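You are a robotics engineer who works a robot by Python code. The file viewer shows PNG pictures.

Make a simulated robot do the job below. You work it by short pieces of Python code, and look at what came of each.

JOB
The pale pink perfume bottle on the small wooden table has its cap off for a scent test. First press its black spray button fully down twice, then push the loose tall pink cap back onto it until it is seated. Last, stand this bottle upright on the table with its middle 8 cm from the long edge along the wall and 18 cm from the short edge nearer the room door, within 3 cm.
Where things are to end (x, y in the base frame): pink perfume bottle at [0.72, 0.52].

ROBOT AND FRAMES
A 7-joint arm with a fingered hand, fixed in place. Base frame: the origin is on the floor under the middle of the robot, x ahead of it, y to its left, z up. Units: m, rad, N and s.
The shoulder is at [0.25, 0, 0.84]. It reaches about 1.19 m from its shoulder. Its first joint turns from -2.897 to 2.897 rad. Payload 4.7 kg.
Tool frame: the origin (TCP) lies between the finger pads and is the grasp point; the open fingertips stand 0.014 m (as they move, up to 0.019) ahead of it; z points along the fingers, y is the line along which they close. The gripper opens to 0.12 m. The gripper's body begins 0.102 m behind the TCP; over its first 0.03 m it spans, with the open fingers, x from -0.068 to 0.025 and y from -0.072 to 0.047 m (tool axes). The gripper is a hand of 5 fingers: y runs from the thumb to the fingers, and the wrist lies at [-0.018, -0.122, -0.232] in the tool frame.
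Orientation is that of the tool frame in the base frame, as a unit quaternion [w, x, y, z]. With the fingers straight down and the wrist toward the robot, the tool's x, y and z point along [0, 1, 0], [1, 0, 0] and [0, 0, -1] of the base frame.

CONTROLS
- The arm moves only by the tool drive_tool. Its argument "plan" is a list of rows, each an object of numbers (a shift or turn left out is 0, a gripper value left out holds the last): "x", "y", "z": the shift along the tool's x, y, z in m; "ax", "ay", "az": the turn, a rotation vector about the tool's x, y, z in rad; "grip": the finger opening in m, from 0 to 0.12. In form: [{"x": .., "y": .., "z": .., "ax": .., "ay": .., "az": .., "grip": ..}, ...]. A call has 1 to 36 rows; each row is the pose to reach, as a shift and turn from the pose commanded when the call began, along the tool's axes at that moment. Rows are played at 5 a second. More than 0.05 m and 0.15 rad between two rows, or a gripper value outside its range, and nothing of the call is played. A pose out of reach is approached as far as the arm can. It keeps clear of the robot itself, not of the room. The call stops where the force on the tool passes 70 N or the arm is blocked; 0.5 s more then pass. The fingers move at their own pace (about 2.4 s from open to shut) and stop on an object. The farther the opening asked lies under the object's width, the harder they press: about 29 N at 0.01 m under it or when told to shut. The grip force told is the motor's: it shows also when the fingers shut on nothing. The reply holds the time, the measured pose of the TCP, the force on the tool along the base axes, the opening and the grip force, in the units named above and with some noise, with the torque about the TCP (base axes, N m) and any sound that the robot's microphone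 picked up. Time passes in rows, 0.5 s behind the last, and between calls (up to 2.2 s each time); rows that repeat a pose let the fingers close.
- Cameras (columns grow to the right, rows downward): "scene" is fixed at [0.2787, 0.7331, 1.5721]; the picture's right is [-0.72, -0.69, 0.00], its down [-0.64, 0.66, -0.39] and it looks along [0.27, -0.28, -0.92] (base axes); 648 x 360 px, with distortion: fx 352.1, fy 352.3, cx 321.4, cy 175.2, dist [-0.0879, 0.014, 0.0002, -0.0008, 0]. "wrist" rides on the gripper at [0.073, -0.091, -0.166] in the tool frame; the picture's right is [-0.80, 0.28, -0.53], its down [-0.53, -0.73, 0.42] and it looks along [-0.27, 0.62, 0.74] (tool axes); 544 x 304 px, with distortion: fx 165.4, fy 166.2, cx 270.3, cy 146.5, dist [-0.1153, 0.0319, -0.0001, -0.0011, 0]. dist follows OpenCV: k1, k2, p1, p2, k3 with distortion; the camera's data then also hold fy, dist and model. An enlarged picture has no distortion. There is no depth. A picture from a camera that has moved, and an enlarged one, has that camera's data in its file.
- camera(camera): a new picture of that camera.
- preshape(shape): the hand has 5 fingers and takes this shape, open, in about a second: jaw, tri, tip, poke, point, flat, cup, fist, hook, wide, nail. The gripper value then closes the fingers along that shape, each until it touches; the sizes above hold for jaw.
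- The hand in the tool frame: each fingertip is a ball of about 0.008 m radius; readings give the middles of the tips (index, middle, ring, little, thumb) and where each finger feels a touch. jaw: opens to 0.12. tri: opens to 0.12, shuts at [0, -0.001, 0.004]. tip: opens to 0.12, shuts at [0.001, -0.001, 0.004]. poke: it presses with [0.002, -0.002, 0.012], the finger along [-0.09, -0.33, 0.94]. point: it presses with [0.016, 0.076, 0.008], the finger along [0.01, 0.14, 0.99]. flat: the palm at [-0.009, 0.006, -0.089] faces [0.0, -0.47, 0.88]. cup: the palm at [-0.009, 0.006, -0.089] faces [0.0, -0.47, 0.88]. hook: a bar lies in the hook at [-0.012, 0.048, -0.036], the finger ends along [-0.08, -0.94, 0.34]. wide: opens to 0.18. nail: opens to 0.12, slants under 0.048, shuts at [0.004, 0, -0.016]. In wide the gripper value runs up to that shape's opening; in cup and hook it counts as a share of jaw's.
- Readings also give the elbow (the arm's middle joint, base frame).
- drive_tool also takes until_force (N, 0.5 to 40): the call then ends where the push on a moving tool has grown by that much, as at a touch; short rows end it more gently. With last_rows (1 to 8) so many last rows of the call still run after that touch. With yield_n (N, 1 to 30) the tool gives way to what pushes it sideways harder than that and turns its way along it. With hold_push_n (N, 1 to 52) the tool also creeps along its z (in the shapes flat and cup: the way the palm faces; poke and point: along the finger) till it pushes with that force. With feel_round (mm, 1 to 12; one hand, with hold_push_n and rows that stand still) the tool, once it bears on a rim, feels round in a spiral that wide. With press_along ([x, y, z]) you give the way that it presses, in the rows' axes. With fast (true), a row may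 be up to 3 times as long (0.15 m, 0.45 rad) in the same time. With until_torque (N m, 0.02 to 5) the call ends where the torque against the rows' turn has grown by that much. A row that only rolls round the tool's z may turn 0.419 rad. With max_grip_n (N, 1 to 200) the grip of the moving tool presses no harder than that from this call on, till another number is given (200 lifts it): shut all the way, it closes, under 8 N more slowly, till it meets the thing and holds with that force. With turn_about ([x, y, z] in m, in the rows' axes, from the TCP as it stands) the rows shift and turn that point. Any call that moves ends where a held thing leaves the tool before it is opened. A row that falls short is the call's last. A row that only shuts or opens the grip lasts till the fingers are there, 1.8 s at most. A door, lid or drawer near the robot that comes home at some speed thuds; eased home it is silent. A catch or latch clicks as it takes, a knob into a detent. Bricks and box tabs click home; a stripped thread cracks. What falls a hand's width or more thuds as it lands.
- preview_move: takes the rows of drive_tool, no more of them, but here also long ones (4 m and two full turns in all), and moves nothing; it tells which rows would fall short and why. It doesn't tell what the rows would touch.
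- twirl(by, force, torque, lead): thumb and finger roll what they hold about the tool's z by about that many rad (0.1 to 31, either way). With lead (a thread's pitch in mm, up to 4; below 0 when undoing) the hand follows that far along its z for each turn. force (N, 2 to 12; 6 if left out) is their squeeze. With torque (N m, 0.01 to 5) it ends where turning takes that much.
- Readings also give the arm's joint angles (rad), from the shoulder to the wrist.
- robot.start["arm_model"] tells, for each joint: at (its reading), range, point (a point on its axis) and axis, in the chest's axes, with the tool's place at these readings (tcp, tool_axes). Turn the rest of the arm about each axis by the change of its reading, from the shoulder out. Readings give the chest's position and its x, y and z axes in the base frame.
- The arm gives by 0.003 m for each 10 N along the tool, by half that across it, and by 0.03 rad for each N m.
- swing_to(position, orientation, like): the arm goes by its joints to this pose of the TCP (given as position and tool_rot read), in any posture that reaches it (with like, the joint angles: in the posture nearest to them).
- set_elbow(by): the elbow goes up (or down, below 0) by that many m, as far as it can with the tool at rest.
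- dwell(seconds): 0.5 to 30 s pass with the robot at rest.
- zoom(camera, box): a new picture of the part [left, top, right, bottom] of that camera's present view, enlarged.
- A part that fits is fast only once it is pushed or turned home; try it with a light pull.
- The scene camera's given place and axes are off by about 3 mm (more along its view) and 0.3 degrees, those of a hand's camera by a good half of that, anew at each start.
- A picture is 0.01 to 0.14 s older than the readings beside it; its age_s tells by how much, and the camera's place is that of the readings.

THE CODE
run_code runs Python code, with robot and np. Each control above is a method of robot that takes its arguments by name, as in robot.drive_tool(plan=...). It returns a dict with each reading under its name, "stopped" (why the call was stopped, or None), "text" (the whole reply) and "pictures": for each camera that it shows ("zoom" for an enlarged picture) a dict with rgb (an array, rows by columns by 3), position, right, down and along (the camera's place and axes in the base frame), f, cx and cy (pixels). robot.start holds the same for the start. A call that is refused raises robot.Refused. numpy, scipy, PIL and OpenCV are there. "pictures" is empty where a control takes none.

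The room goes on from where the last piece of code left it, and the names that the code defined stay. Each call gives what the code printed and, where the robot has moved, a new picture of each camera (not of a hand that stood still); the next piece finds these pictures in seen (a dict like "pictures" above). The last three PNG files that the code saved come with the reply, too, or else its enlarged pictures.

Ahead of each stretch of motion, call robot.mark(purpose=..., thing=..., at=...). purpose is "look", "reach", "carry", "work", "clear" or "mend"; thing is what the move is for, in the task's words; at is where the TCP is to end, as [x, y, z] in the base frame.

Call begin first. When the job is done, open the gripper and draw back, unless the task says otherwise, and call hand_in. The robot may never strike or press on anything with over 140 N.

Request:
begin()

```text
The code runs in /workdir/runs/start0.
time: 0.0
position: [0.2844, 0.5688, 0.9574]
tool_rot: [0.001, 0.708, 0.707, 0.0]
contact_force: [0.5, 0.1, 0.0]
ft_torque: [0.02, -0.01, 0.01]
finger_gap: 0.1196
finger_force: 0.0
shape: jaw
fingertips: [[0.0071, 0.0681, 0.0038], [-0.0132, 0.0677, 0.0053], [-0.0331, 0.0687, 0.0], [-0.0509, 0.0673, -0.0219], [0.0006, -0.0686, 0.0032]]
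joint angles: [-1.731, 0.096, 0.215, 1.62, -0.649, 1.379, 1.915]
elbow: [0.227, 0.1377, 1.3029]
chest position: [0.2509, 0.0003, 0.8403]
chest axes: [[1.0, -0.0002, -0.0001], [0.0002, 1.0, -0.0001], [0.0001, 0.0001, 1.0]]
at 0 s; pictures: scene, wrist
```

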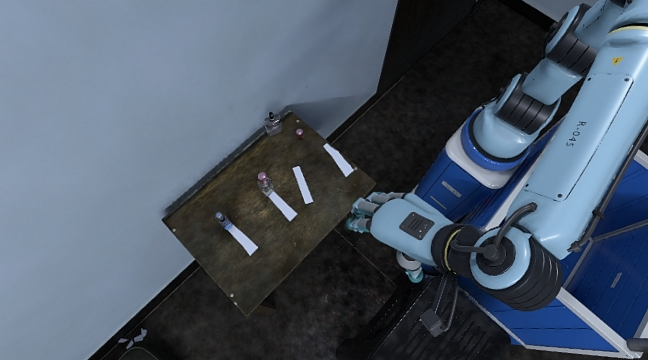

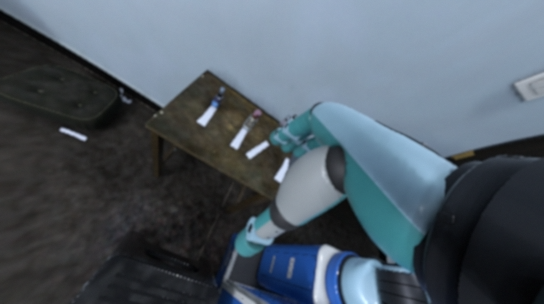

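```python
from PIL import Image
import cv2, json
print(robot.start.keys())
for k,v in robot.start.items():
    if k not in('pictures','text'): print(k,v)
for k,p in robot.start['pictures'].items():
    print(k,{a:(b if a!='rgb' else b.shape) for a,b in p.items()})
Z={}
def zoom(name,cam,box):
    r=robot.zoom(camera=cam,box=box)
    p=r['pictures']['zoom']
    Z[name]=p
    Image.fromarray(p['rgb']).save(name+'.png')
    print(name,{a:(b if a!='rgb' else b.shape) for a,b in p.items()})
    return p
zoom('z_all','scene',[150,90,400,330])
zoom('z_a','scene',[250,100,330,160])
zoom('z_b','scene',[200,160,310,260])
```

```text
dict_keys(['stopped', 'text', 'time', 'position', 'tool_rot', 'contact_force', 'ft_torque', 'finger_gap', 'finger_force', 'shape', 'fingertips', 'joint angles', 'elbow', 'chest position', 'chest axes', 'pictures', 'arm_model'])
stopped None
time 0.0
position [0.2844, 0.5688, 0.9574]
tool_rot [0.001, 0.708, 0.707, 0.0]
contact_force [0.5, 0.1, 0.0]
ft_torque [0.02, -0.01, 0.01]
finger_gap 0.1196
finger_force 0.0
shape jaw
fingertips [[0.0071, 0.0681, 0.0038], [-0.0132, 0.0677, 0.0053], [-0.0331, 0.0687, 0.0], [-0.0509, 0.0673, -0.0219], [0.0006, -0.0686, 0.0032]]
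joint angles [-1.731, 0.096, 0.215, 1.62, -0.649, 1.379, 1.915]
elbow [0.227, 0.1377, 1.3029]
chest position [0.2509, 0.0003, 0.8403]
chest axes [[1.0, -0.0002, -0.0001], [0.0002, 1.0, -0.0001], [0.0001, 0.0001, 1.0]]
arm_model {'at': [-1.73102, 0.09669, 0.2145, 1.61949, -0.64996, 1.37829, 1.91498], 'range': [[-2.86234, 2.86234], [-1.46608, 2.05949], [-0.45379, 1.65806], [0.03491, 2.56563], [-2.86234, 2.86234], [-2.00713, 2.00713], [-3.00197, 3.00197]], 'point': [[0.0, -0.0001, -0.1599], [-0.0001, -0.0001, 0.0001], [-0.0038, 0.0231, 0.2428], [-0.0222, 0.1367, 0.4618], [-0.0453, 0.2793, 0.4529], [-0.0892, 0.551, 0.3494], [-0.0471, 0.551, 0.2935]], 'axis': [[0.0001, 0.0001, -1.0], [-0.9872, -0.1596, -0.0001], [-0.9872, -0.1596, -0.0001], [-0.9872, -0.1596, -0.0001], [-0.1494, 0.924, -0.3521], [-0.7519, -0.3374, -0.5665], [0.6017, 0.0, -0.7987]], 'slides': [False, False, False, False, False, False, False], 'tcp': [0.0332, 0.5689, 0.1171], 'tool_axes': [[0.0001, 1.0, 0.0001], [1.0, -0.0001, -0.0001], [-0.0001, 0.0001, -1.0]]}
scene {'position': array([0.2787, 0.7331, 1.5721]), 'right': array([-0.7202, -0.6938,  0.    ]), 'down': array([-0.6376,  0.6619, -0.3941]), 'along': array([ 0.2734, -0.2838, -0.9191]), 'f': 352.1, 'cx': 321.4, 'cy': 175.2, 'fy': 352.3, 'dist': array([-0.0879,  0.014 ,  0.0002, -0.0008,  0.    ]), 'model': 'radial', 'age_s': 0.024, 'rgb': (360, 648, 3)}
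wrist {'position': array([0.1907, 0.6435, 1.1226]), 'right': array([ 0.28  , -0.8036,  0.5252]), 'down': array([-0.7336, -0.532 , -0.4229]), 'along': array([ 0.6192, -0.2669, -0.7385]), 'f': 165.4, 'cx': 270.3, 'cy': 146.5, 'fy': 166.2, 'dist': array([-1.153e-01,  3.190e-02, -1.000e-04, -1.100e-03,  0.000e+00]), 'model': 'radial', 'age_s': 0.041, 'rgb': (304, 544, 3)}
z_all {'position': array([0.2787, 0.7331, 1.5721]), 'right': array([-0.7202, -0.6938,  0.    ]), 'down': array([-0.6376,  0.6619, -0.3941]), 'along': array([ 0.2734, -0.2838, -0.9191]), 'f': 510.1, 'cx': 394.5, 'cy': 126.6, 'age_s': 0.024, 'rgb': (359, 648, 3)}
z_a {'position': array([0.2787, 0.7331, 1.5721]), 'right': array([-0.7202, -0.6938,  0.    ]), 'down': array([-0.6376,  0.6619, -0.3941]), 'along': array([ 0.2734, -0.2838, -0.9191]), 'f': 2092.0, 'cx': 511.8, 'cy': 449.7, 'age_s': 0.024, 'rgb': (359, 648, 3)}
z_b {'position': array([0.2787, 0.7331, 1.5721]), 'right': array([-0.7202, -0.6938,  0.    ]), 'down': array([-0.6376,  0.6619, -0.3941]), 'along': array([ 0.2734, -0.2838, -0.9191]), 'f': 1248.0, 'cx': 562.4, 'cy': 54.2, 'age_s': 0.024, 'rgb': (359, 648, 3)}
at 0 s; pictures: z_all.png, z_a.png, z_b.png
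```

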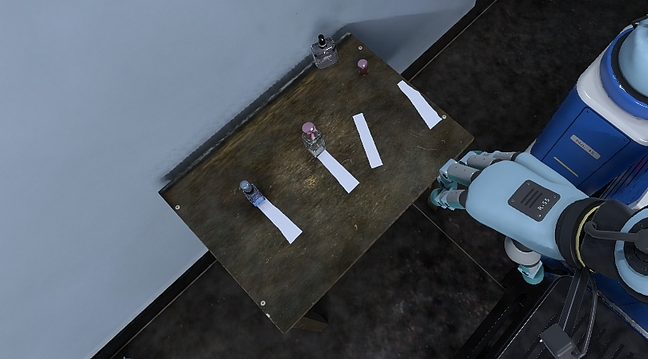

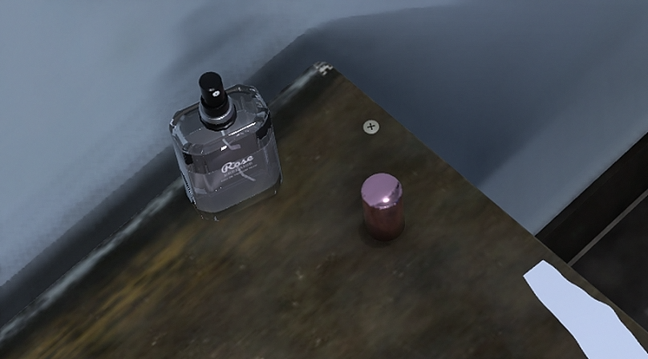

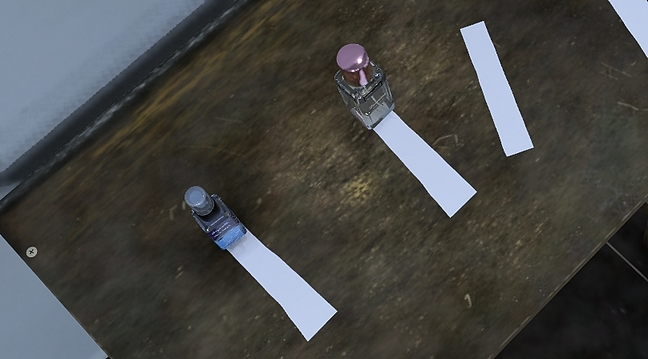

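```python
def ray(p,u,v):
    if 'dist' in p and p['dist'] is not None:
        K=np.array([[p['f'],0,p['cx']],[0,p.get('fy',p['f']),p['cy']],[0,0,1.]])
        x,y=cv2.undistortPointsIter(np.array([[[u,v]]],float),K,np.array(p['dist']),None,None,(3,100,1e-9))[0,0]
    else:
        x=(u-p['cx'])/p['f'];y=(v-p['cy'])/p['f']
    d=p['along']+x*p['right']+y*p['down']
    return np.array(p['position']),d/np.linalg.norm(d)
def onz(p,u,v,z):
    o,d=ray(p,u,v);return o+d*(z-o[2])/d[2]
def proj(p,X):
    X=np.atleast_2d(X)-p['position']
    c=np.stack([X@p['right'],X@p['down'],X@p['along']],1)
    K=np.array([[p['f'],0,p['cx']],[0,p.get('fy',p['f']),p['cy']],[0,0,1.]])
    D=np.array(p.get('dist',np.zeros(5)),float)
    return cv2.projectPoints(c.reshape(-1,1,3),np.zeros(3),np.zeros(3),K,D)[0].reshape(-1,2)
def tri(*obs):
    A=np.zeros((3,3));b=np.zeros(3);R=[]
    for p,u,v in obs:
        o,d=ray(p,u,v);M=np.eye(3)-np.outer(d,d);A+=M;b+=M@o;R.append((o,M))
    X=np.linalg.solve(A,b)
    return X,[round(float(np.linalg.norm(M@(X-o))),4) for o,M in R]
def up(name,p,s=2):
    im=Image.fromarray(p['rgb']);im.resize((im.width*s,im.height*s),Image.LANCZOS).save(name+'.png')
p=zoom('w_all','wrist',[130,55,330,205]);up('w_all',p)
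p=zoom('s_bot','scene',[255,105,315,145]);up('s_bot',p)
p=zoom('s_all','scene',[150,95,390,325]);up('s_all',p)
```

```text
w_all {'position': array([0.1907, 0.6435, 1.1226]), 'right': array([ 0.28  , -0.8036,  0.5252]), 'down': array([-0.7336, -0.532 , -0.4229]), 'along': array([ 0.6192, -0.2669, -0.7385]), 'f': 310.4, 'cx': 357.7, 'cy': 188.1, 'age_s': 0.041, 'rgb': (307, 544, 3)}
s_bot {'position': array([0.2787, 0.7331, 1.5721]), 'right': array([-0.7202, -0.6938,  0.    ]), 'down': array([-0.6376,  0.6619, -0.3941]), 'along': array([ 0.2734, -0.2838, -0.9191]), 'f': 3128.4, 'cx': 649.2, 'cy': 627.5, 'age_s': 0.024, 'rgb': (359, 648, 3)}
s_all {'position': array([0.2787, 0.7331, 1.5721]), 'right': array([-0.7202, -0.6938,  0.    ]), 'down': array([-0.6376,  0.6619, -0.3941]), 'along': array([ 0.2734, -0.2838, -0.9191]), 'f': 532.9, 'cx': 405.3, 'cy': 124.3, 'age_s': 0.024, 'rgb': (359, 648, 3)}
at 0 s; pictures: w_all.png, s_bot.png, s_all.png
```

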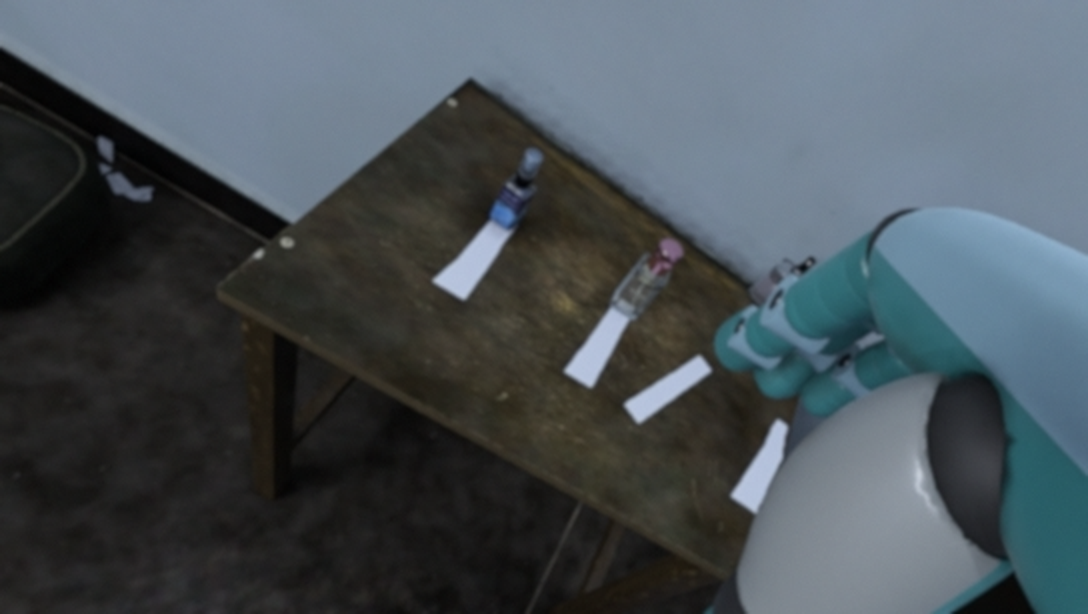

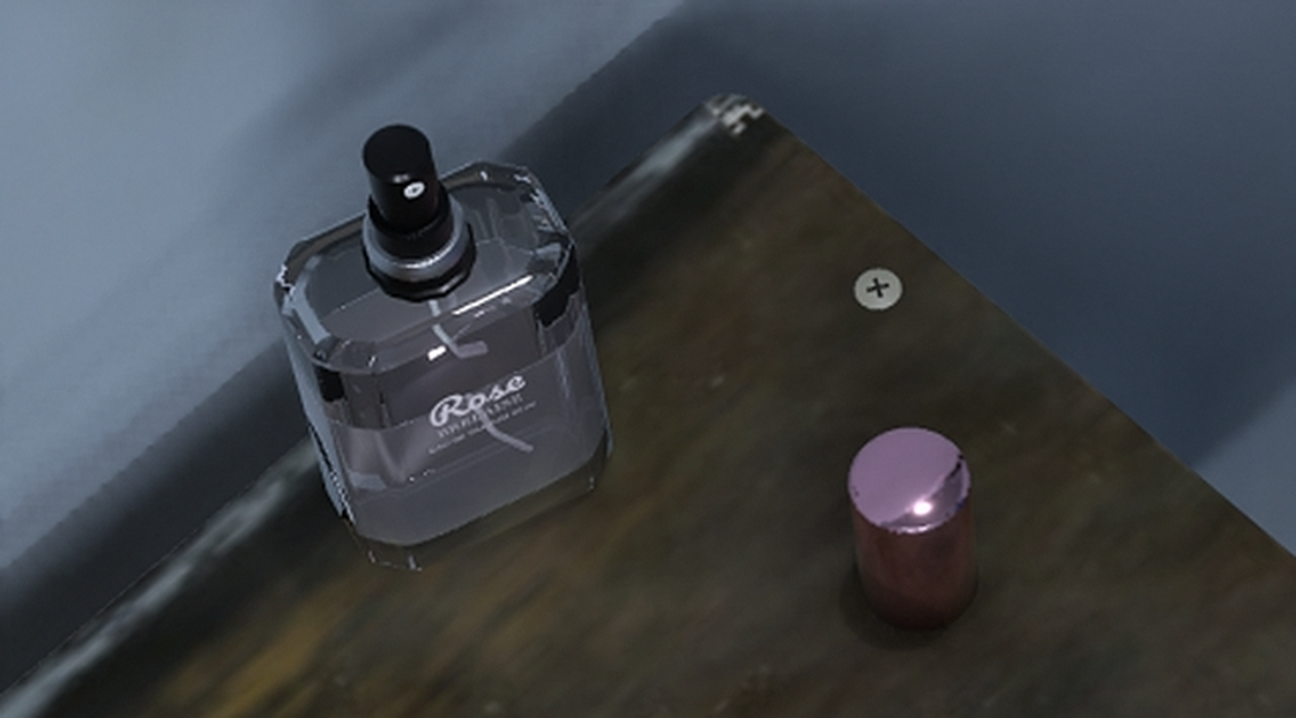

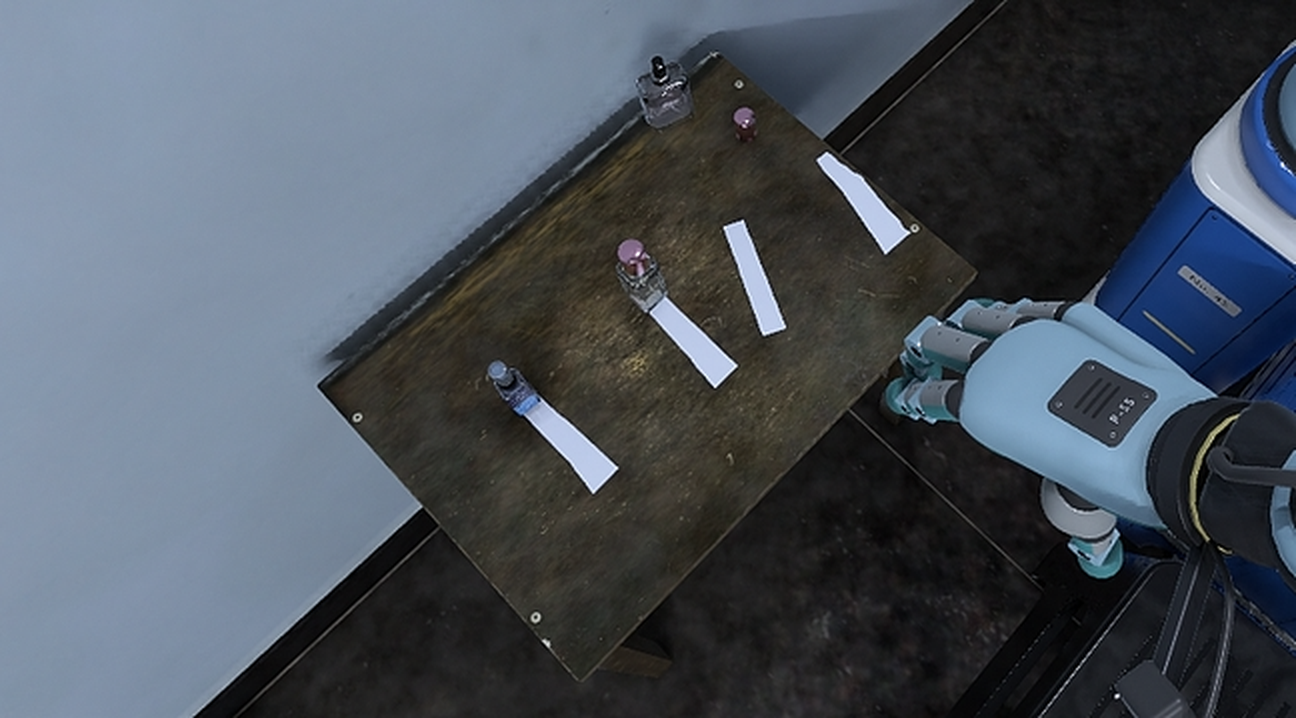

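```python
def h(u,v,s=2): return ((u+.5)/s-.5,(v+.5)/s-.5)
S=Z['s_all'];W=Z['w_all']
pairs={'corner_wall_left':((318,384),(471,78)),'screwA':((357,417),(452,102)),'screwB':((535,617),(287,243)),'cornerFL':((581,681),(217,290)),
's1a':((594,493),(432,281)),'s1b':((618,468),(464,300)),'s2a':((716,388),(564,371)),'s2b':((737,366),(592,388)),'s3a':((764,335),(623,404)),'s3b':((786,329),(639,423)),'s3c':((724,227),(699,354)),'s3d':((743,221),(712,371)),'s4a':((886,253),(730,495)),
'bluetop':((497,369),(534,156)),'pinktop':((630,250),(672,248)),'button':((657,62),(811,261))}
for k,(a,b) in pairs.items():
    print(k,*tri((S,*h(*a)),(W,*h(*b))))
```

```text
corner_wall_left [0.80863591 0.85889306 0.59222339] [0.0039, 0.0039]
screwA [0.75503067 0.85190475 0.59444236] [0.0036, 0.0036]
screwB [0.49863325 0.85138709 0.59399622] [0.0038, 0.0038]
cornerFL [0.43016084 0.85700717 0.59732111] [0.0037, 0.0037]
s1a [0.54246519 0.74553457 0.59402212] [0.0042, 0.0042]
s1b [0.54535336 0.71444091 0.58996992] [0.0034, 0.0034]
s2a [0.53546214 0.5995552  0.59034355] [0.0037, 0.0037]
s2b [0.53845477 0.56804472 0.58513625] [0.0021, 0.0021]
s3a [0.54188022 0.52993082 0.58511828] [0.0041, 0.0041]
s3b [0.53051033 0.50885486 0.58723359] [0.0019, 0.0019]
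s3c [0.6503302  0.47761945 0.59219203] [0.0035, 0.0035]
s3d [0.64281835 0.4561459  0.58817481] [0.0012, 0.0012]
s4a [0.51720033 0.38014666 0.57931294] [0.0031, 0.0031]
bluetop [0.655608   0.73190596 0.6917759 ] [0.0035, 0.0035]
pinktop [0.6532426  0.57922344 0.69987436] [0.0029, 0.0029]
button [0.7861982  0.42457083 0.69101695] [0.0021, 0.0021]
at 0 s; pictures: none, as the robot has not moved
```

```python
B=Z['s_bot']
for zt in (0.585,0.59,0.595,0.60):
    print('zt',zt)
    for k,a in {'c_wall_left':(318,384),'cFL':(581,681),'cFR':(978,272),'cwallR':(717,50),'screwC':(738,84),'screwD':(914,228),'screwA':(357,417),'screwB':(535,617)}.items():
        print('  ',k,onz(S,*h(*a),zt).round(4))
zt=0.592
print('bottle base',[onz(B,*h(*a),zt).round(4) for a in [(418,571),(594,490),(372,563),(612,450)]])
print('cap base',[onz(B,*h(*a),zt).round(4) for a in [(921,630),(862,583),(977,575),(919,579)]])
for z in (0.62,0.625,0.63,0.635,0.64):
    print('captop',z,[onz(B,*h(*a),z).round(4) for a in [(909.5,479.5),(848,482),(971,477)]])
for z in (0.68,0.69,0.70,0.71):
    print('btn',z,[onz(B,*h(*a),z).round(4) for a in [(397,152),(363,155),(431,149)]])
for z in (0.65,0.66,0.67,0.68):
    print('shoulder',z,[onz(B,*h(*a),z).round(4) for a in [(340,372),(570,268),(275,290),(300,245),(480,162),(525,170)]])
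```

```text
zt 0.585
   c_wall_left [0.8144 0.8563 0.585 ]
   cFL [0.4347 0.8559 0.585 ]
   cFR [0.435  0.3306 0.585 ]
   cwallR [0.8112 0.3289 0.585 ]
   screwC [0.7637 0.3434 0.585 ]
   screwD [0.5132 0.3389 0.585 ]
   screwA [0.7614 0.8499 0.585 ]
   screwB [0.5031 0.8495 0.585 ]
zt 0.59
   c_wall_left [0.8117 0.8557 0.59  ]
   cFL [0.4339 0.8553 0.59  ]
   cFR [0.4343 0.3326 0.59  ]
   cwallR [0.8085 0.331  0.59  ]
   screwC [0.7612 0.3454 0.59  ]
   screwD [0.512  0.3409 0.59  ]
   screwA [0.759  0.8493 0.59  ]
   screwB [0.502  0.8489 0.59  ]
zt 0.595
   c_wall_left [0.809  0.8551 0.595 ]
   cFL [0.4331 0.8547 0.595 ]
   cFR [0.4335 0.3347 0.595 ]
   cwallR [0.8058 0.333  0.595 ]
   screwC [0.7588 0.3474 0.595 ]
   screwD [0.5108 0.3429 0.595 ]
   screwA [0.7565 0.8487 0.595 ]
   screwB [0.5008 0.8483 0.595 ]
zt 0.6
   c_wall_left [0.8063 0.8545 0.6   ]
   cFL [0.4323 0.854  0.6   ]
   cFR [0.4327 0.3367 0.6   ]
   cwallR [0.8031 0.3351 0.6   ]
   screwC [0.7563 0.3493 0.6   ]
   screwD [0.5096 0.3449 0.6   ]
   screwA [0.7541 0.8481 0.6   ]
   screwB [0.4997 0.8477 0.6   ]
bottle base [array([0.7761, 0.4438, 0.592 ]), array([0.7655, 0.4105, 0.592 ]), array([0.7832, 0.4484, 0.592 ]), array([0.7692, 0.4026, 0.592 ])]
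cap base [array([0.7028, 0.3899, 0.592 ]), array([0.7172, 0.3905, 0.592 ]), array([0.7035, 0.3751, 0.592 ]), array([0.7104, 0.3828, 0.592 ])]
captop 0.62 [array([0.7134, 0.38  , 0.62  ]), array([0.7208, 0.3878, 0.62  ]), array([0.706 , 0.3722, 0.62  ])]
captop 0.625 [array([0.7111, 0.3819, 0.625 ]), array([0.7184, 0.3896, 0.625 ]), array([0.7037, 0.3741, 0.625 ])]
captop 0.63 [array([0.7088, 0.3837, 0.63  ]), array([0.7161, 0.3915, 0.63  ]), array([0.7015, 0.376 , 0.63  ])]
captop 0.635 [array([0.7065, 0.3856, 0.635 ]), array([0.7138, 0.3933, 0.635 ]), array([0.6993, 0.3779, 0.635 ])]
captop 0.64 [array([0.7043, 0.3874, 0.64  ]), array([0.7115, 0.3951, 0.64  ]), array([0.697 , 0.3798, 0.64  ])]
btn 0.68 [array([0.7929, 0.4175, 0.68  ]), array([0.7965, 0.4219, 0.68  ]), array([0.7892, 0.4132, 0.68  ])]
btn 0.69 [array([0.7871, 0.4211, 0.69  ]), array([0.7907, 0.4254, 0.69  ]), array([0.7835, 0.4168, 0.69  ])]
btn 0.7 [array([0.7813, 0.4246, 0.7   ]), array([0.7849, 0.4289, 0.7   ]), array([0.7777, 0.4203, 0.7   ])]
btn 0.71 [array([0.7756, 0.4281, 0.71  ]), array([0.7791, 0.4324, 0.71  ]), array([0.772 , 0.4239, 0.71  ])]
shoulder 0.65 [array([0.7847, 0.4438, 0.65  ]), array([0.7715, 0.4023, 0.65  ]), array([0.8048, 0.4404, 0.65  ]), array([0.8083, 0.4314, 0.65  ]), array([0.7983, 0.3983, 0.65  ]), array([0.7915, 0.394 , 0.65  ])]
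shoulder 0.66 [array([0.7792, 0.4469, 0.66  ]), array([0.7661, 0.4059, 0.66  ]), array([0.799 , 0.4436, 0.66  ]), array([0.8026, 0.4346, 0.66  ]), array([0.7927, 0.402 , 0.66  ]), array([0.7859, 0.3977, 0.66  ])]
shoulder 0.67 [array([0.7737, 0.45  , 0.67  ]), array([0.7608, 0.4094, 0.67  ]), array([0.7933, 0.4468, 0.67  ]), array([0.7968, 0.4379, 0.67  ]), array([0.787 , 0.4056, 0.67  ]), array([0.7804, 0.4014, 0.67  ])]
shoulder 0.68 [array([0.7682, 0.4532, 0.68  ]), array([0.7554, 0.413 , 0.68  ]), array([0.7876, 0.45  , 0.68  ]), array([0.7911, 0.4412, 0.68  ]), array([0.7814, 0.4092, 0.68  ]), array([0.7748, 0.4051, 0.68  ])]
at 0 s; pictures: none, as the robot has not moved
```

```python
p=zoom('s_wl','scene',[80,250,220,358]);up('s_wl',p)
p=zoom('s_wr','scene',[300,0,480,150]);up('s_wr',p)
p=zoom('w_wl','wrist',[0,0,200,130]);up('w_wl',p)
```

```text
s_wl {'position': array([0.2787, 0.7331, 1.5721]), 'right': array([-0.7202, -0.6938,  0.    ]), 'down': array([-0.6376,  0.6619, -0.3941]), 'along': array([ 0.2734, -0.2838, -0.9191]), 'f': 1060.5, 'cx': 865.7, 'cy': -227.5, 'age_s': 0.024, 'rgb': (359, 648, 3)}
s_wr {'position': array([0.2787, 0.7331, 1.5721]), 'right': array([-0.7202, -0.6938,  0.    ]), 'down': array([-0.6376,  0.6619, -0.3941]), 'along': array([ 0.2734, -0.2838, -0.9191]), 'f': 804.1, 'cx': 159.9, 'cy': 416.8, 'age_s': 0.024, 'rgb': (359, 648, 3)}
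w_wl {'position': array([0.1907, 0.6435, 1.1226]), 'right': array([ 0.28  , -0.8036,  0.5252]), 'down': array([-0.7336, -0.532 , -0.4229]), 'along': array([ 0.6192, -0.2669, -0.7385]), 'f': 351.8, 'cx': 652.1, 'cy': 342.6, 'age_s': 0.041, 'rgb': (307, 544, 3)}
at 0 s; pictures: s_wl.png, s_wr.png, w_wl.png
```

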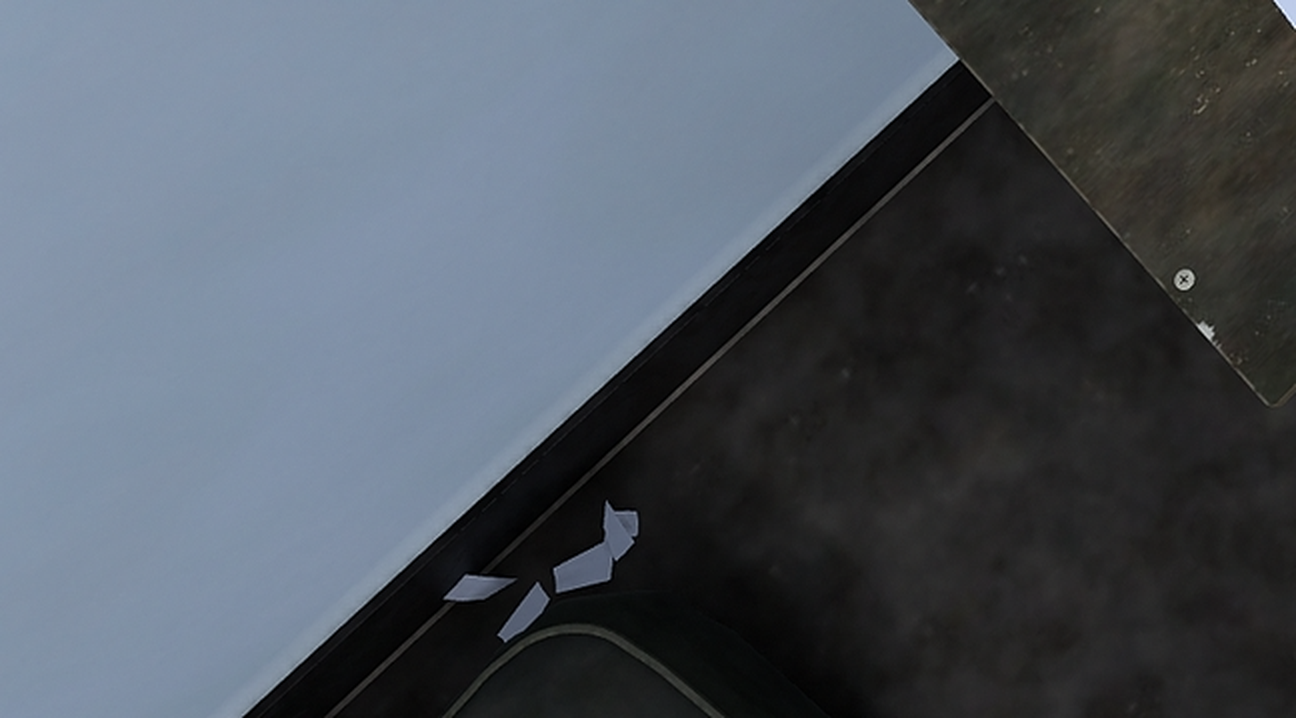

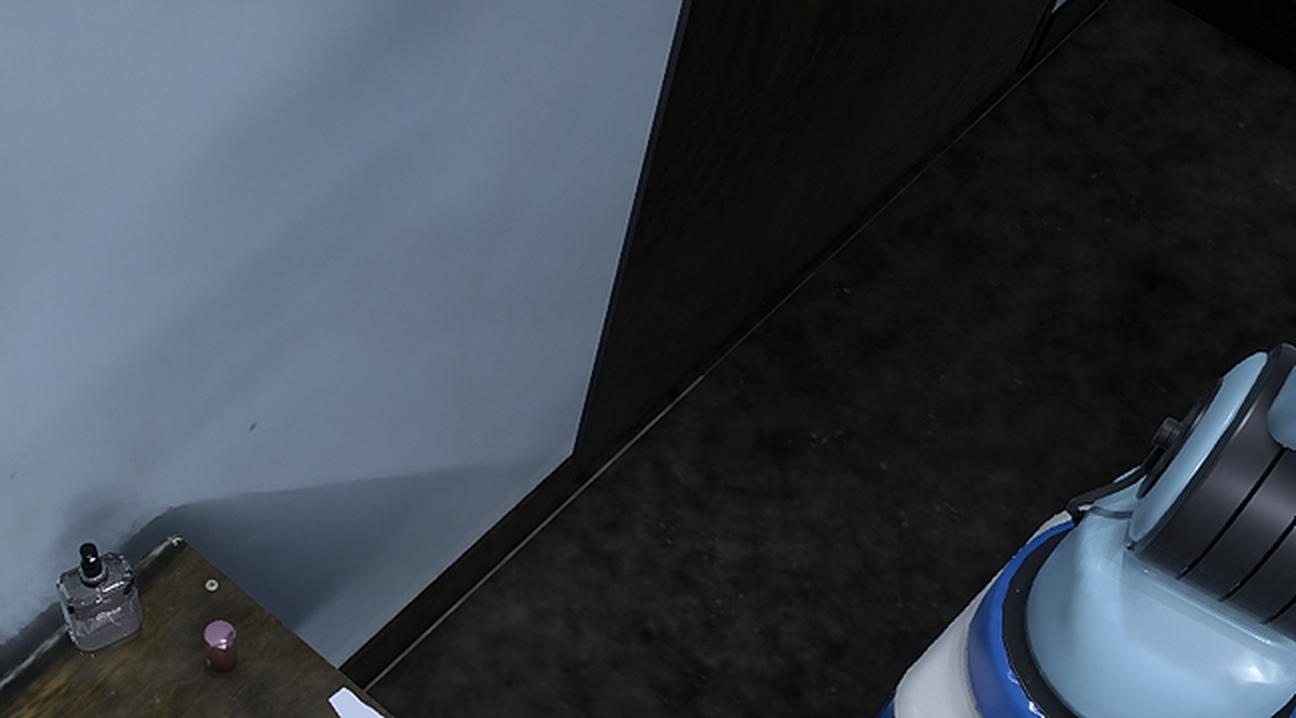

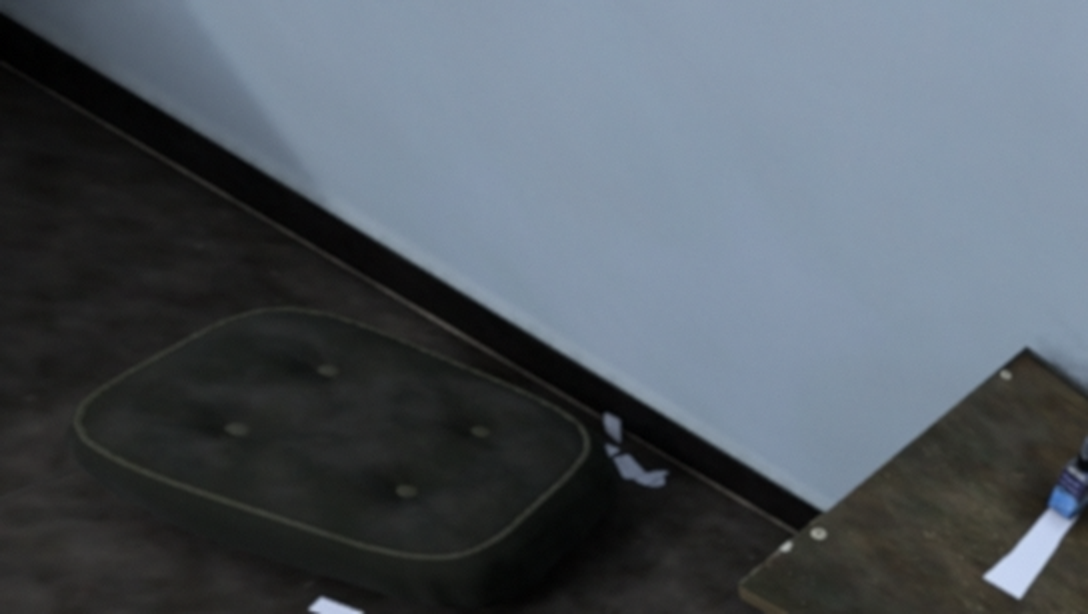

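```python
L=Z['s_wl'];Rr=Z['s_wr'];WL=Z['w_wl']
print('floor line',[onz(L,*h(*a),0).round(4) for a in [(331,717),(993,100)]],[onz(Rr,*h(*a),0).round(4) for a in [(366,690),(700,378),(1108,2)]])
print('floor line wrist',[onz(WL,*h(*a),0).round(4) for a in [(0,63),(795,531)]])
for z in (0.06,0.07,0.08,0.09,0.1,0.12):
    print(z,[onz(L,*h(*a),z).round(4) for a in [(244,717),(960,60)]],[onz(Rr,*h(*a),z).round(4) for a in [(340,667),(573,454)]],[onz(WL,*h(*a),z).round(4) for a in [(0,11),(822,512)]])
# wall texture spot
print(proj(robot.start['pictures']['wrist'],[[0.83,0.3,0.7]]))
```

```text
floor line [array([0.8276, 1.4799, 0.    ]), array([0.8287, 0.9345, 0.    ])] [array([0.8303, 0.0877, 0.    ]), array([ 0.8321, -0.5041,  0.    ]), array([ 0.8294, -1.3905,  0.    ])]
floor line wrist [array([0.8193, 2.0647, 0.    ]), array([0.8228, 1.1164, 0.    ])]
0.06 [array([0.846 , 1.4893, 0.06  ]), array([0.8462, 0.9257, 0.06  ])] [array([0.8484, 0.1114, 0.06  ]), array([ 0.8479, -0.2724,  0.06  ])] [array([0.844 , 2.0529, 0.06  ]), array([0.8406, 1.0878, 0.06  ])]
0.07 [array([0.8422, 1.4843, 0.07  ]), array([0.8425, 0.9244, 0.07  ])] [array([0.8446, 0.1155, 0.07  ]), array([ 0.8442, -0.2658,  0.07  ])] [array([0.8378, 2.0396, 0.07  ]), array([0.8345, 1.0836, 0.07  ])]
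0.08 [array([0.8385, 1.4793, 0.08  ]), array([0.8387, 0.9232, 0.08  ])] [array([0.8408, 0.1196, 0.08  ]), array([ 0.8404, -0.2591,  0.08  ])] [array([0.8317, 2.0264, 0.08  ]), array([0.8284, 1.0794, 0.08  ])]
0.09 [array([0.8347, 1.4743, 0.09  ]), array([0.835 , 0.9219, 0.09  ])] [array([0.8371, 0.1237, 0.09  ]), array([ 0.8366, -0.2525,  0.09  ])] [array([0.8255, 2.0131, 0.09  ]), array([0.8223, 1.0752, 0.09  ])]
0.1 [array([0.831 , 1.4693, 0.1   ]), array([0.8312, 0.9206, 0.1   ])] [array([0.8333, 0.1278, 0.1   ]), array([ 0.8329, -0.2458,  0.1   ])] [array([0.8194, 1.9998, 0.1   ]), array([0.8162, 1.071 , 0.1   ])]
0.12 [array([0.8235, 1.4593, 0.12  ]), array([0.8237, 0.9181, 0.12  ])] [array([0.8258, 0.136 , 0.12  ]), array([ 0.8253, -0.2325,  0.12  ])] [array([0.8071, 1.9733, 0.12  ]), array([0.8039, 1.0627, 0.12  ])]
[[317.90925295 124.41998491]]
at 0 s; pictures: none, as the robot has not moved
```

```python
from scipy.spatial.transform import Rotation as Ro, Slerp
R0=np.array([[0,1,0],[1,0,0],[0,0,-1.]]).T
def ori(psi,th=0,ph=0):
    return Ro.from_euler('z',psi,degrees=True).as_matrix()@R0@Ro.from_euler('y',th,degrees=True).as_matrix()@Ro.from_euler('x',ph,degrees=True).as_matrix()
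def q2R(q): return Ro.from_quat([q[1],q[2],q[3],q[0]]).as_matrix()
last=robot.start
CMD=[np.array(last['position']),q2R(last['tool_rot'])]
def rows_of(poses,base=None):
    P,R=base or CMD;out=[]
    for t in poses:
        d=R.T@(t[0]-P);a=Ro.from_matrix(R.T@t[1]).as_rotvec()
        r=dict(x=float(d[0]),y=float(d[1]),z=float(d[2]),ax=float(a[0]),ay=float(a[1]),az=float(a[2]))
        if len(t)>2 and t[2] is not None: r['grip']=float(t[2])
        out.append(r)
    return out
def path(ctrl,R1,n,g=None,base=None,rot_end=1.0):
    """Bezier from the commanded pose through control points, eased in and out"""
    P,R=base or CMD;pts=[P]+[np.array(c,float) for c in ctrl];sl=Slerp([0,1],Ro.from_matrix([R,R1]));out=[]
    for i in range(1,n+1):
        t=i/n;s=t*t*(3-2*t);q=list(pts)
        while len(q)>1:q=[(1-s)*a+s*b for a,b in zip(q[:-1],q[1:])]
        tr=min(1,t/rot_end);sr=tr*tr*(3-2*tr)
        out.append((q[0],sl(sr).as_matrix(),g))
    return out
def steps(ps,base=None):
    a=[tuple(base or CMD)]+list(ps)
    return max(np.linalg.norm(x[0]-y[0]) for x,y in zip(a[:-1],a[1:])),max(Ro.from_matrix(x[1].T@y[1]).magnitude() for x,y in zip(a[:-1],a[1:]))
LOG=[]
def show(r):
    print({k:v for k,v in r.items() if k not in('pictures','text','chest position','chest axes')})
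def go(ps,**kw):
    global last
    r=robot.drive_tool(plan=rows_of(ps),**kw);last=r;LOG.append(r)
    if r['stopped'] is None: CMD[0],CMD[1]=ps[-1][0].copy(),ps[-1][1].copy()
    else: CMD[0]=np.array(r['position'])
    print(r['text'])
    return r
SC=robot.start['pictures']['scene']
btn=np.array([0.782,0.424,0.698])
fing=np.array([-0.09,-0.33,0.94])
for psi,th,ph in [(0,5,-19),(0,15,-19),(-15,20,-19),(15,5,-19),(10,12,-19),(-18,30,0),(-30,30,0)]:
    R=ori(psi,th,ph);los=SC['position']-btn;los/=np.linalg.norm(los);l=R.T@los
    print(psi,th,ph,'finger',(R@fing).round(2),'LOS at z=-.1',(l*-.1/l[2]).round(3),'at -.166',(l*-.166/l[2]).round(3),'wall corner',max((R@np.array([x,0.049,z]))[0] for x in(-.069,.028) for z in(-.03,-.1)).round(3))
Rp=ori(0,15,-19)
ps=path([[0.55,0.5,0.93],[0.75,0.424,0.88],[0.775,0.424,0.765]],Rp,20)
print(steps(ps))
print(robot.preview_move(plan=rows_of(ps))['text'])
p=zoom('s_hand','scene',[330,170,480,300]);up('s_hand',p)
```

```text
0 5 -19 finger [-0.01 -0.   -1.  ] LOS at z=-.1 [ 0.04  -0.021 -0.1  ] at -.166 [ 0.066 -0.035 -0.166] wall corner 0.037
0 15 -19 finger [-0.01  0.17 -0.99] LOS at z=-.1 [ 0.059 -0.026 -0.1  ] at -.166 [ 0.098 -0.043 -0.166] wall corner 0.037
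-15 20 -19 finger [ 0.06  0.25 -0.97] LOS at z=-.1 [ 0.05  -0.032 -0.1  ] at -.166 [ 0.084 -0.052 -0.166] wall corner 0.038
15 5 -19 finger [-0.01 -0.   -1.  ] LOS at z=-.1 [ 0.055 -0.012 -0.1  ] at -.166 [ 0.091 -0.02  -0.166] wall corner 0.054
10 12 -19 finger [-0.03  0.12 -0.99] LOS at z=-.1 [ 0.065 -0.019 -0.1  ] at -.166 [ 0.107 -0.031 -0.166] wall corner 0.049
-18 30 0 finger [-0.19  0.47 -0.86] LOS at z=-.1 [ 0.081 -0.083 -0.1  ] at -.166 [ 0.134 -0.139 -0.166] wall corner 0.049
-30 30 0 finger [-0.09  0.5  -0.86] LOS at z=-.1 [ 0.06  -0.079 -0.1  ] at -.166 [ 0.1   -0.131 -0.166] wall corner 0.047
(np.float64(0.04792181543354494), 0.031498081354544356)
every row is in reach
fingertips at the last pose, as now bent (base frame): [[0.839, 0.427, 0.783], [0.84, 0.408, 0.777], [0.839, 0.388, 0.777], [0.83, 0.365, 0.791], [0.709, 0.432, 0.739]]
s_hand {'position': array([0.2787, 0.7331, 1.5721]), 'right': array([-0.7202, -0.6938,  0.    ]), 'down': array([-0.6376,  0.6619, -0.3941]), 'along': array([ 0.2734, -0.2838, -0.9191]), 'f': 945.0, 'cx': 92.9, 'cy': 14.3, 'age_s': 0.024, 'rgb': (359, 648, 3)}
at 0 s; pictures: scene, wrist, s_hand.png
```

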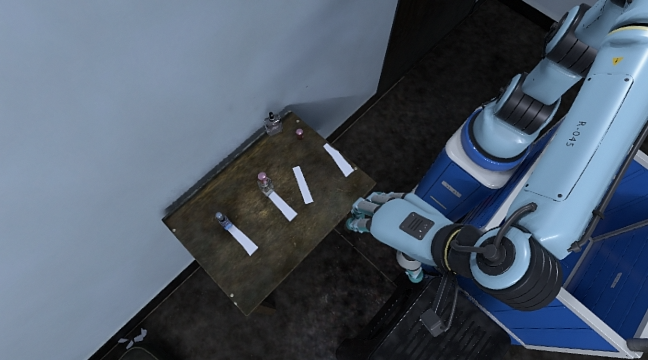

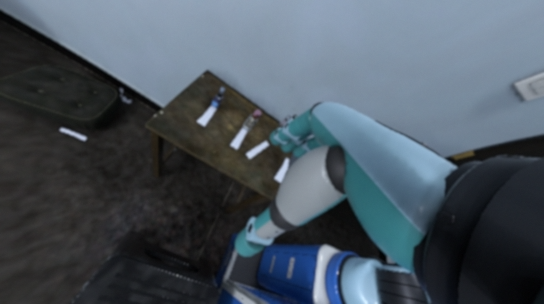

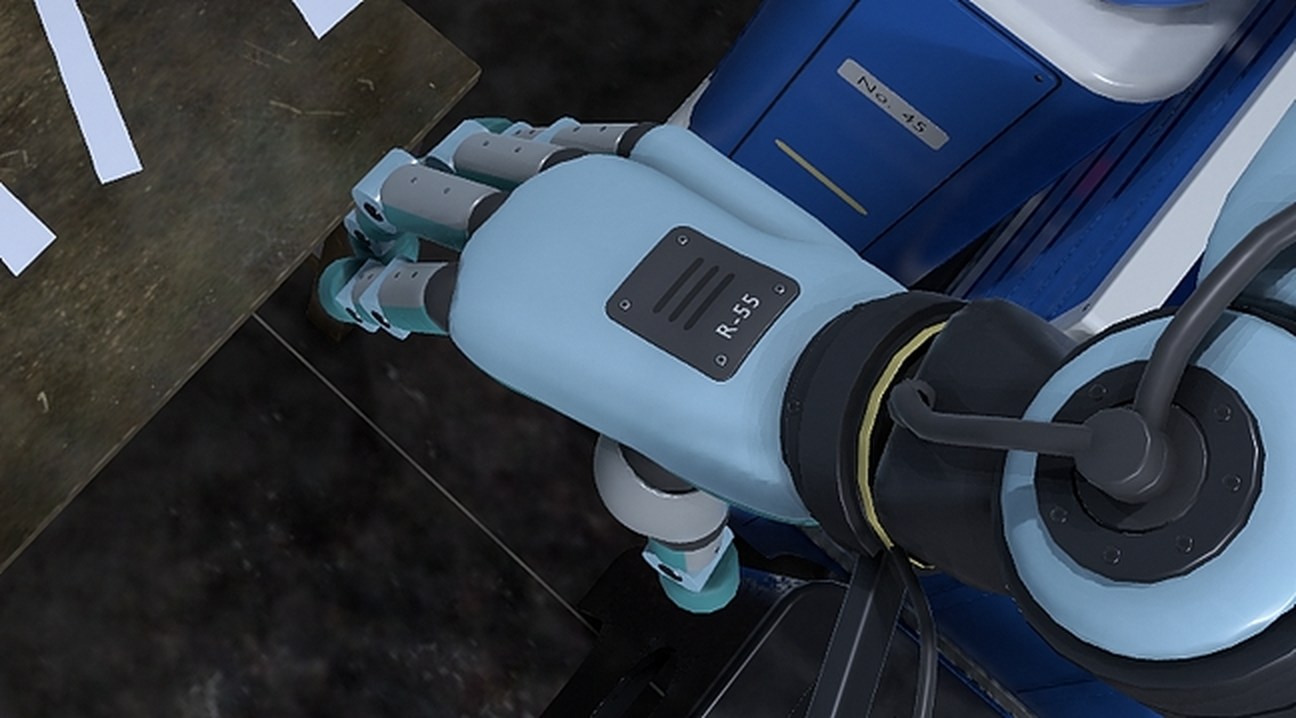

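```python
robot.mark(purpose='reach',thing='black spray button',at=[0.782,0.424,0.715])
r=robot.preshape(shape='poke');print(r['text'])
Rp=ori(0,13,-22)
ps=path([[0.52,0.5,0.94],[0.70,0.43,0.86],[0.758,0.424,0.775]],Rp,19)
print(steps(ps))
r=go(ps)
```

```text
time: 1.6
position: [0.2841, 0.5689, 0.9575]
tool_rot: [0.001, 0.708, 0.707, 0.0]
contact_force: [0.1, 0.4, 0.3]
ft_torque: [0.0, -0.02, -0.02]
finger_gap: 0.0001
finger_force: 0.0
shape: poke
fingertips: [[0.0016, 0.0078, 0.0061], [-0.0115, -0.0035, -0.0546], [-0.0296, -0.0086, -0.0623], [-0.0446, -0.0104, -0.0689], [0.0113, 0.001, -0.0457]]
joint angles: [-1.731, 0.098, 0.215, 1.62, -0.649, 1.379, 1.915]
elbow: [0.227, 0.1377, 1.3029]
chest position: [0.2509, 0.0003, 0.8403]
chest axes: [[1.0, 0.0, -0.0001], [0.0, 1.0, -0.0001], [0.0001, 0.0001, 1.0]]
(np.float64(0.04664483347755142), 0.035071750849975686)
time: 5.8
position: [0.7586, 0.426, 0.7745]
tool_rot: [0.055, 0.704, 0.676, 0.212]
contact_force: [0.8, -0.4, -0.3]
ft_torque: [0.0, 0.0, 0.02]
finger_gap: 0.0001
finger_force: 0.0
shape: poke
fingertips: [[0.0036, 0.0001, 0.0022], [-0.0107, -0.0037, -0.0554], [-0.0301, -0.0087, -0.0659], [-0.0443, -0.0101, -0.0735], [0.0068, -0.0043, -0.0486]]
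joint angles: [-0.878, -0.061, 0.756, 1.763, -1.868, 0.656, 2.632]
elbow: [0.3602, 0.136, 1.2424]
joints allow a turn about the tool's z of: [1.745, -0.698]
chest position: [0.2509, 0.0003, 0.8403]
chest axes: [[1.0, 0.0, -0.0001], [0.0, 1.0, -0.0001], [0.0001, 0.0001, 1.0]]
at 6 s; pictures: scene, wrist
```

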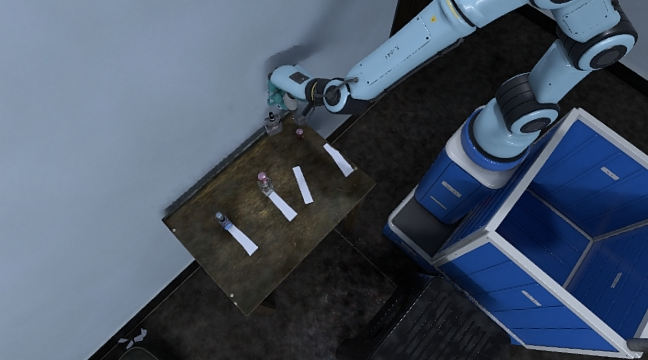

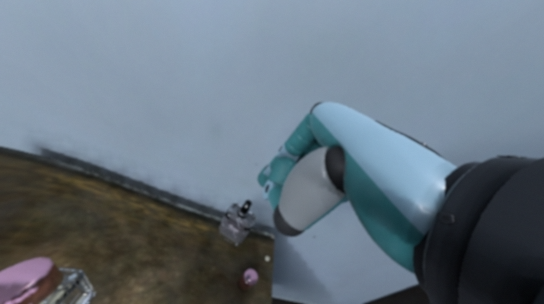

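```python
R1=r
p=zoom('w1_bot','wrist',[195,190,285,250]);up('w1_bot',p)
p=zoom('w1_cap','wrist',[215,240,295,296]);up('w1_cap',p)
p=zoom('s1','scene',[245,80,325,140]);up('s1',p)
```

```text
w1_bot {'position': array([0.6097, 0.4698, 0.9071]), 'right': array([ 0.0651, -0.9162,  0.3952]), 'down': array([-0.5199, -0.3692, -0.7703]), 'along': array([ 0.8518, -0.1554, -0.5004]), 'f': 768.5, 'cx': 422.4, 'cy': -203.4, 'age_s': 0.021, 'rgb': (307, 544, 3)}
w1_cap {'position': array([0.6097, 0.4698, 0.9071]), 'right': array([ 0.0651, -0.9162,  0.3952]), 'down': array([-0.5199, -0.3692, -0.7703]), 'along': array([ 0.8518, -0.1554, -0.5004]), 'f': 762.8, 'cx': 348.7, 'cy': -445.6, 'age_s': 0.021, 'rgb': (307, 544, 3)}
s1 {'position': array([0.2787, 0.7331, 1.5721]), 'right': array([-0.7202, -0.6938,  0.    ]), 'down': array([-0.6376,  0.6619, -0.3941]), 'along': array([ 0.2734, -0.2838, -0.9191]), 'f': 2076.1, 'cx': 540.8, 'cy': 566.6, 'age_s': 0.038, 'rgb': (359, 648, 3)}
at 6 s; pictures: w1_bot.png, w1_cap.png, s1.png
```

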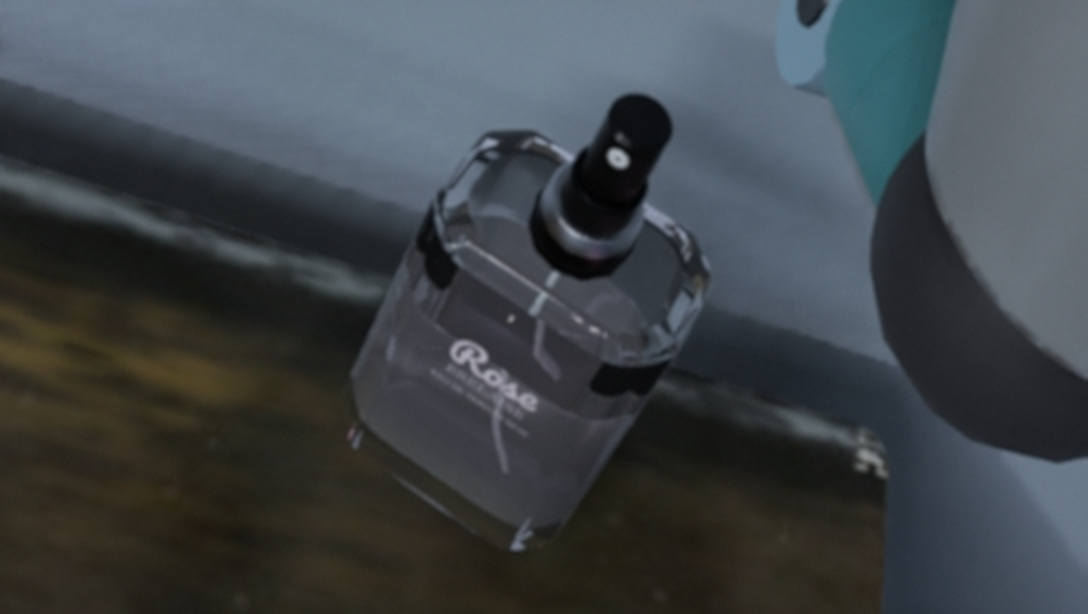

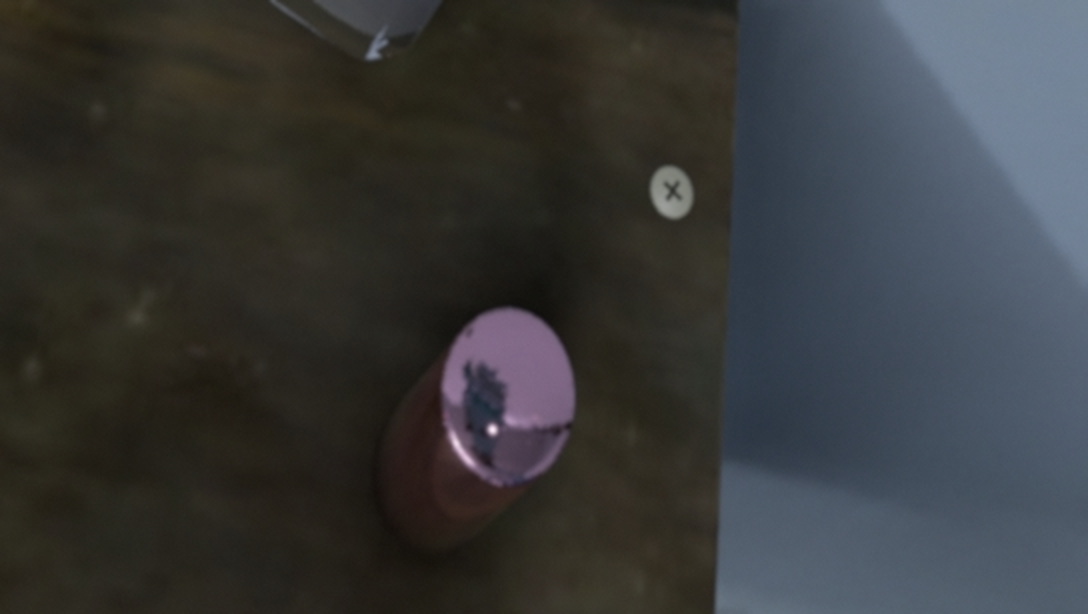

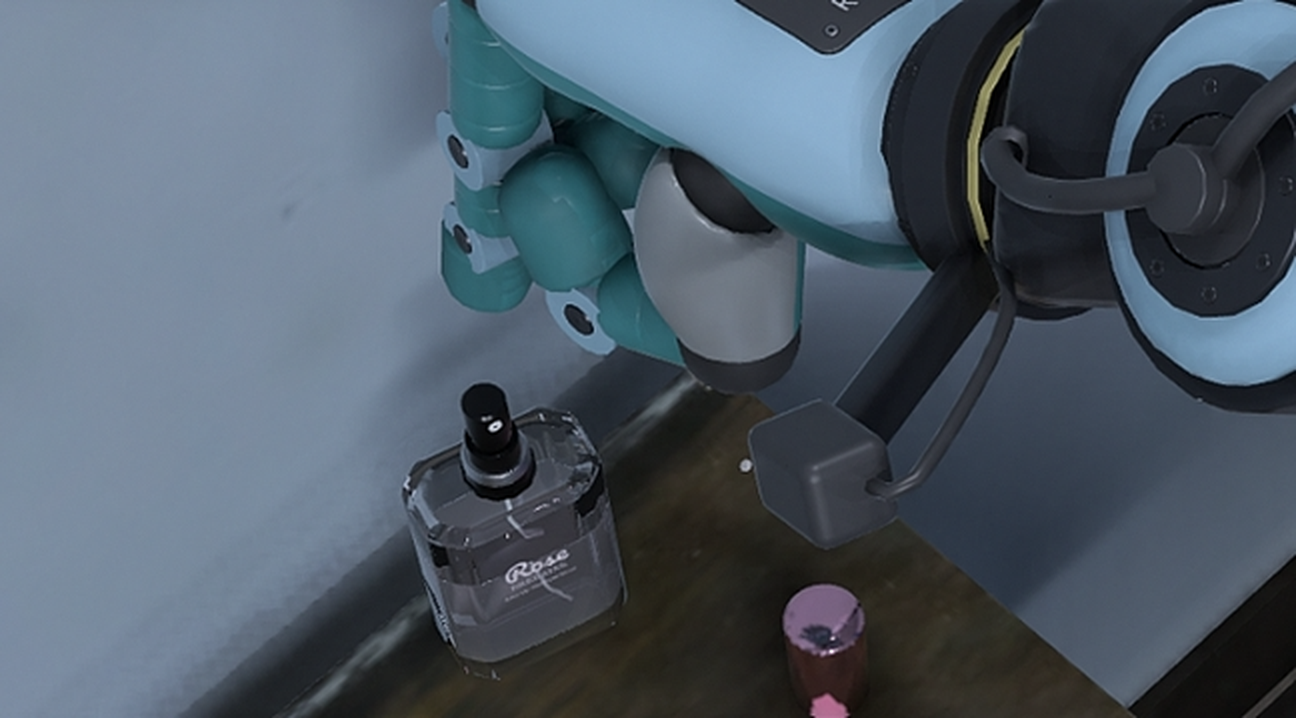

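```python
WB=Z['w1_bot'];WC=Z['w1_cap'];S1=Z['s1']
print('nozzle',*tri((B,*h(414,190)),(WB,*h(618,158))))
print('btn top',*tri((B,*h(397,152)),(WB,*h(640,123))))
print('cap top',*tri((B,*h(909.5,479.5)),(WC,*h(508.5,397))))
print('screw',*tri((B,*h(878,289)),(WC,*h(672,191))))
print('R',*tri((B,*h(444,411)),(WB,*h(468,357))))
print('e',*tri((B,*h(517,383)),(WB,*h(528,402))))
print('baseL',*tri((B,*h(418,571)),(WB,*h(357,446))))
print('baseR',*tri((B,*h(594,490)),(WB,*h(514,550))))
print('corner',*tri((B,*h(740,115)),(WB,*h(868,455))))
Rm=q2R(R1['tool_rot']);tip=np.array(R1['position'])+Rm@np.array(R1['fingertips'][0])
print(tip,proj(S1,tip)*2+.5)
p=zoom('s1b','scene',[270,110,330,144]);up('s1b',p)
```

```text
nozzle [0.77157358 0.42991322 0.70076694] [0.0023, 0.0023]
btn top [0.77792921 0.42774222 0.70253799] [0.0025, 0.0025]
cap top [0.6861039  0.40265184 0.68016008] [0.0004, 0.0004]
screw [0.67669337 0.4128734  0.76008848] [0.0009, 0.0009]
R [0.75975758 0.44002569 0.65722933] [0.0025, 0.0025]
e [0.75257579 0.42923027 0.66195966] [0.0023, 0.0023]
baseL [0.76323804 0.45041892 0.61325035] [0.0018, 0.0018]
baseR [0.75194127 0.41851409 0.61597331] [0.0015, 0.0015]
corner [0.82069342 0.3263835  0.55977078] [0.0023, 0.0023]
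[0.75950082 0.42996039 0.77335377] [[488.88381781 294.10178633]]
s1b {'position': array([0.2787, 0.7331, 1.5721]), 'right': array([-0.7202, -0.6938,  0.    ]), 'down': array([-0.6376,  0.6619, -0.3941]), 'along': array([ 0.2734, -0.2838, -0.9191]), 'f': 3693.4, 'cx': 549.1, 'cy': 686.6, 'age_s': 0.038, 'rgb': (359, 648, 3)}
at 6 s; pictures: s1b.png
```

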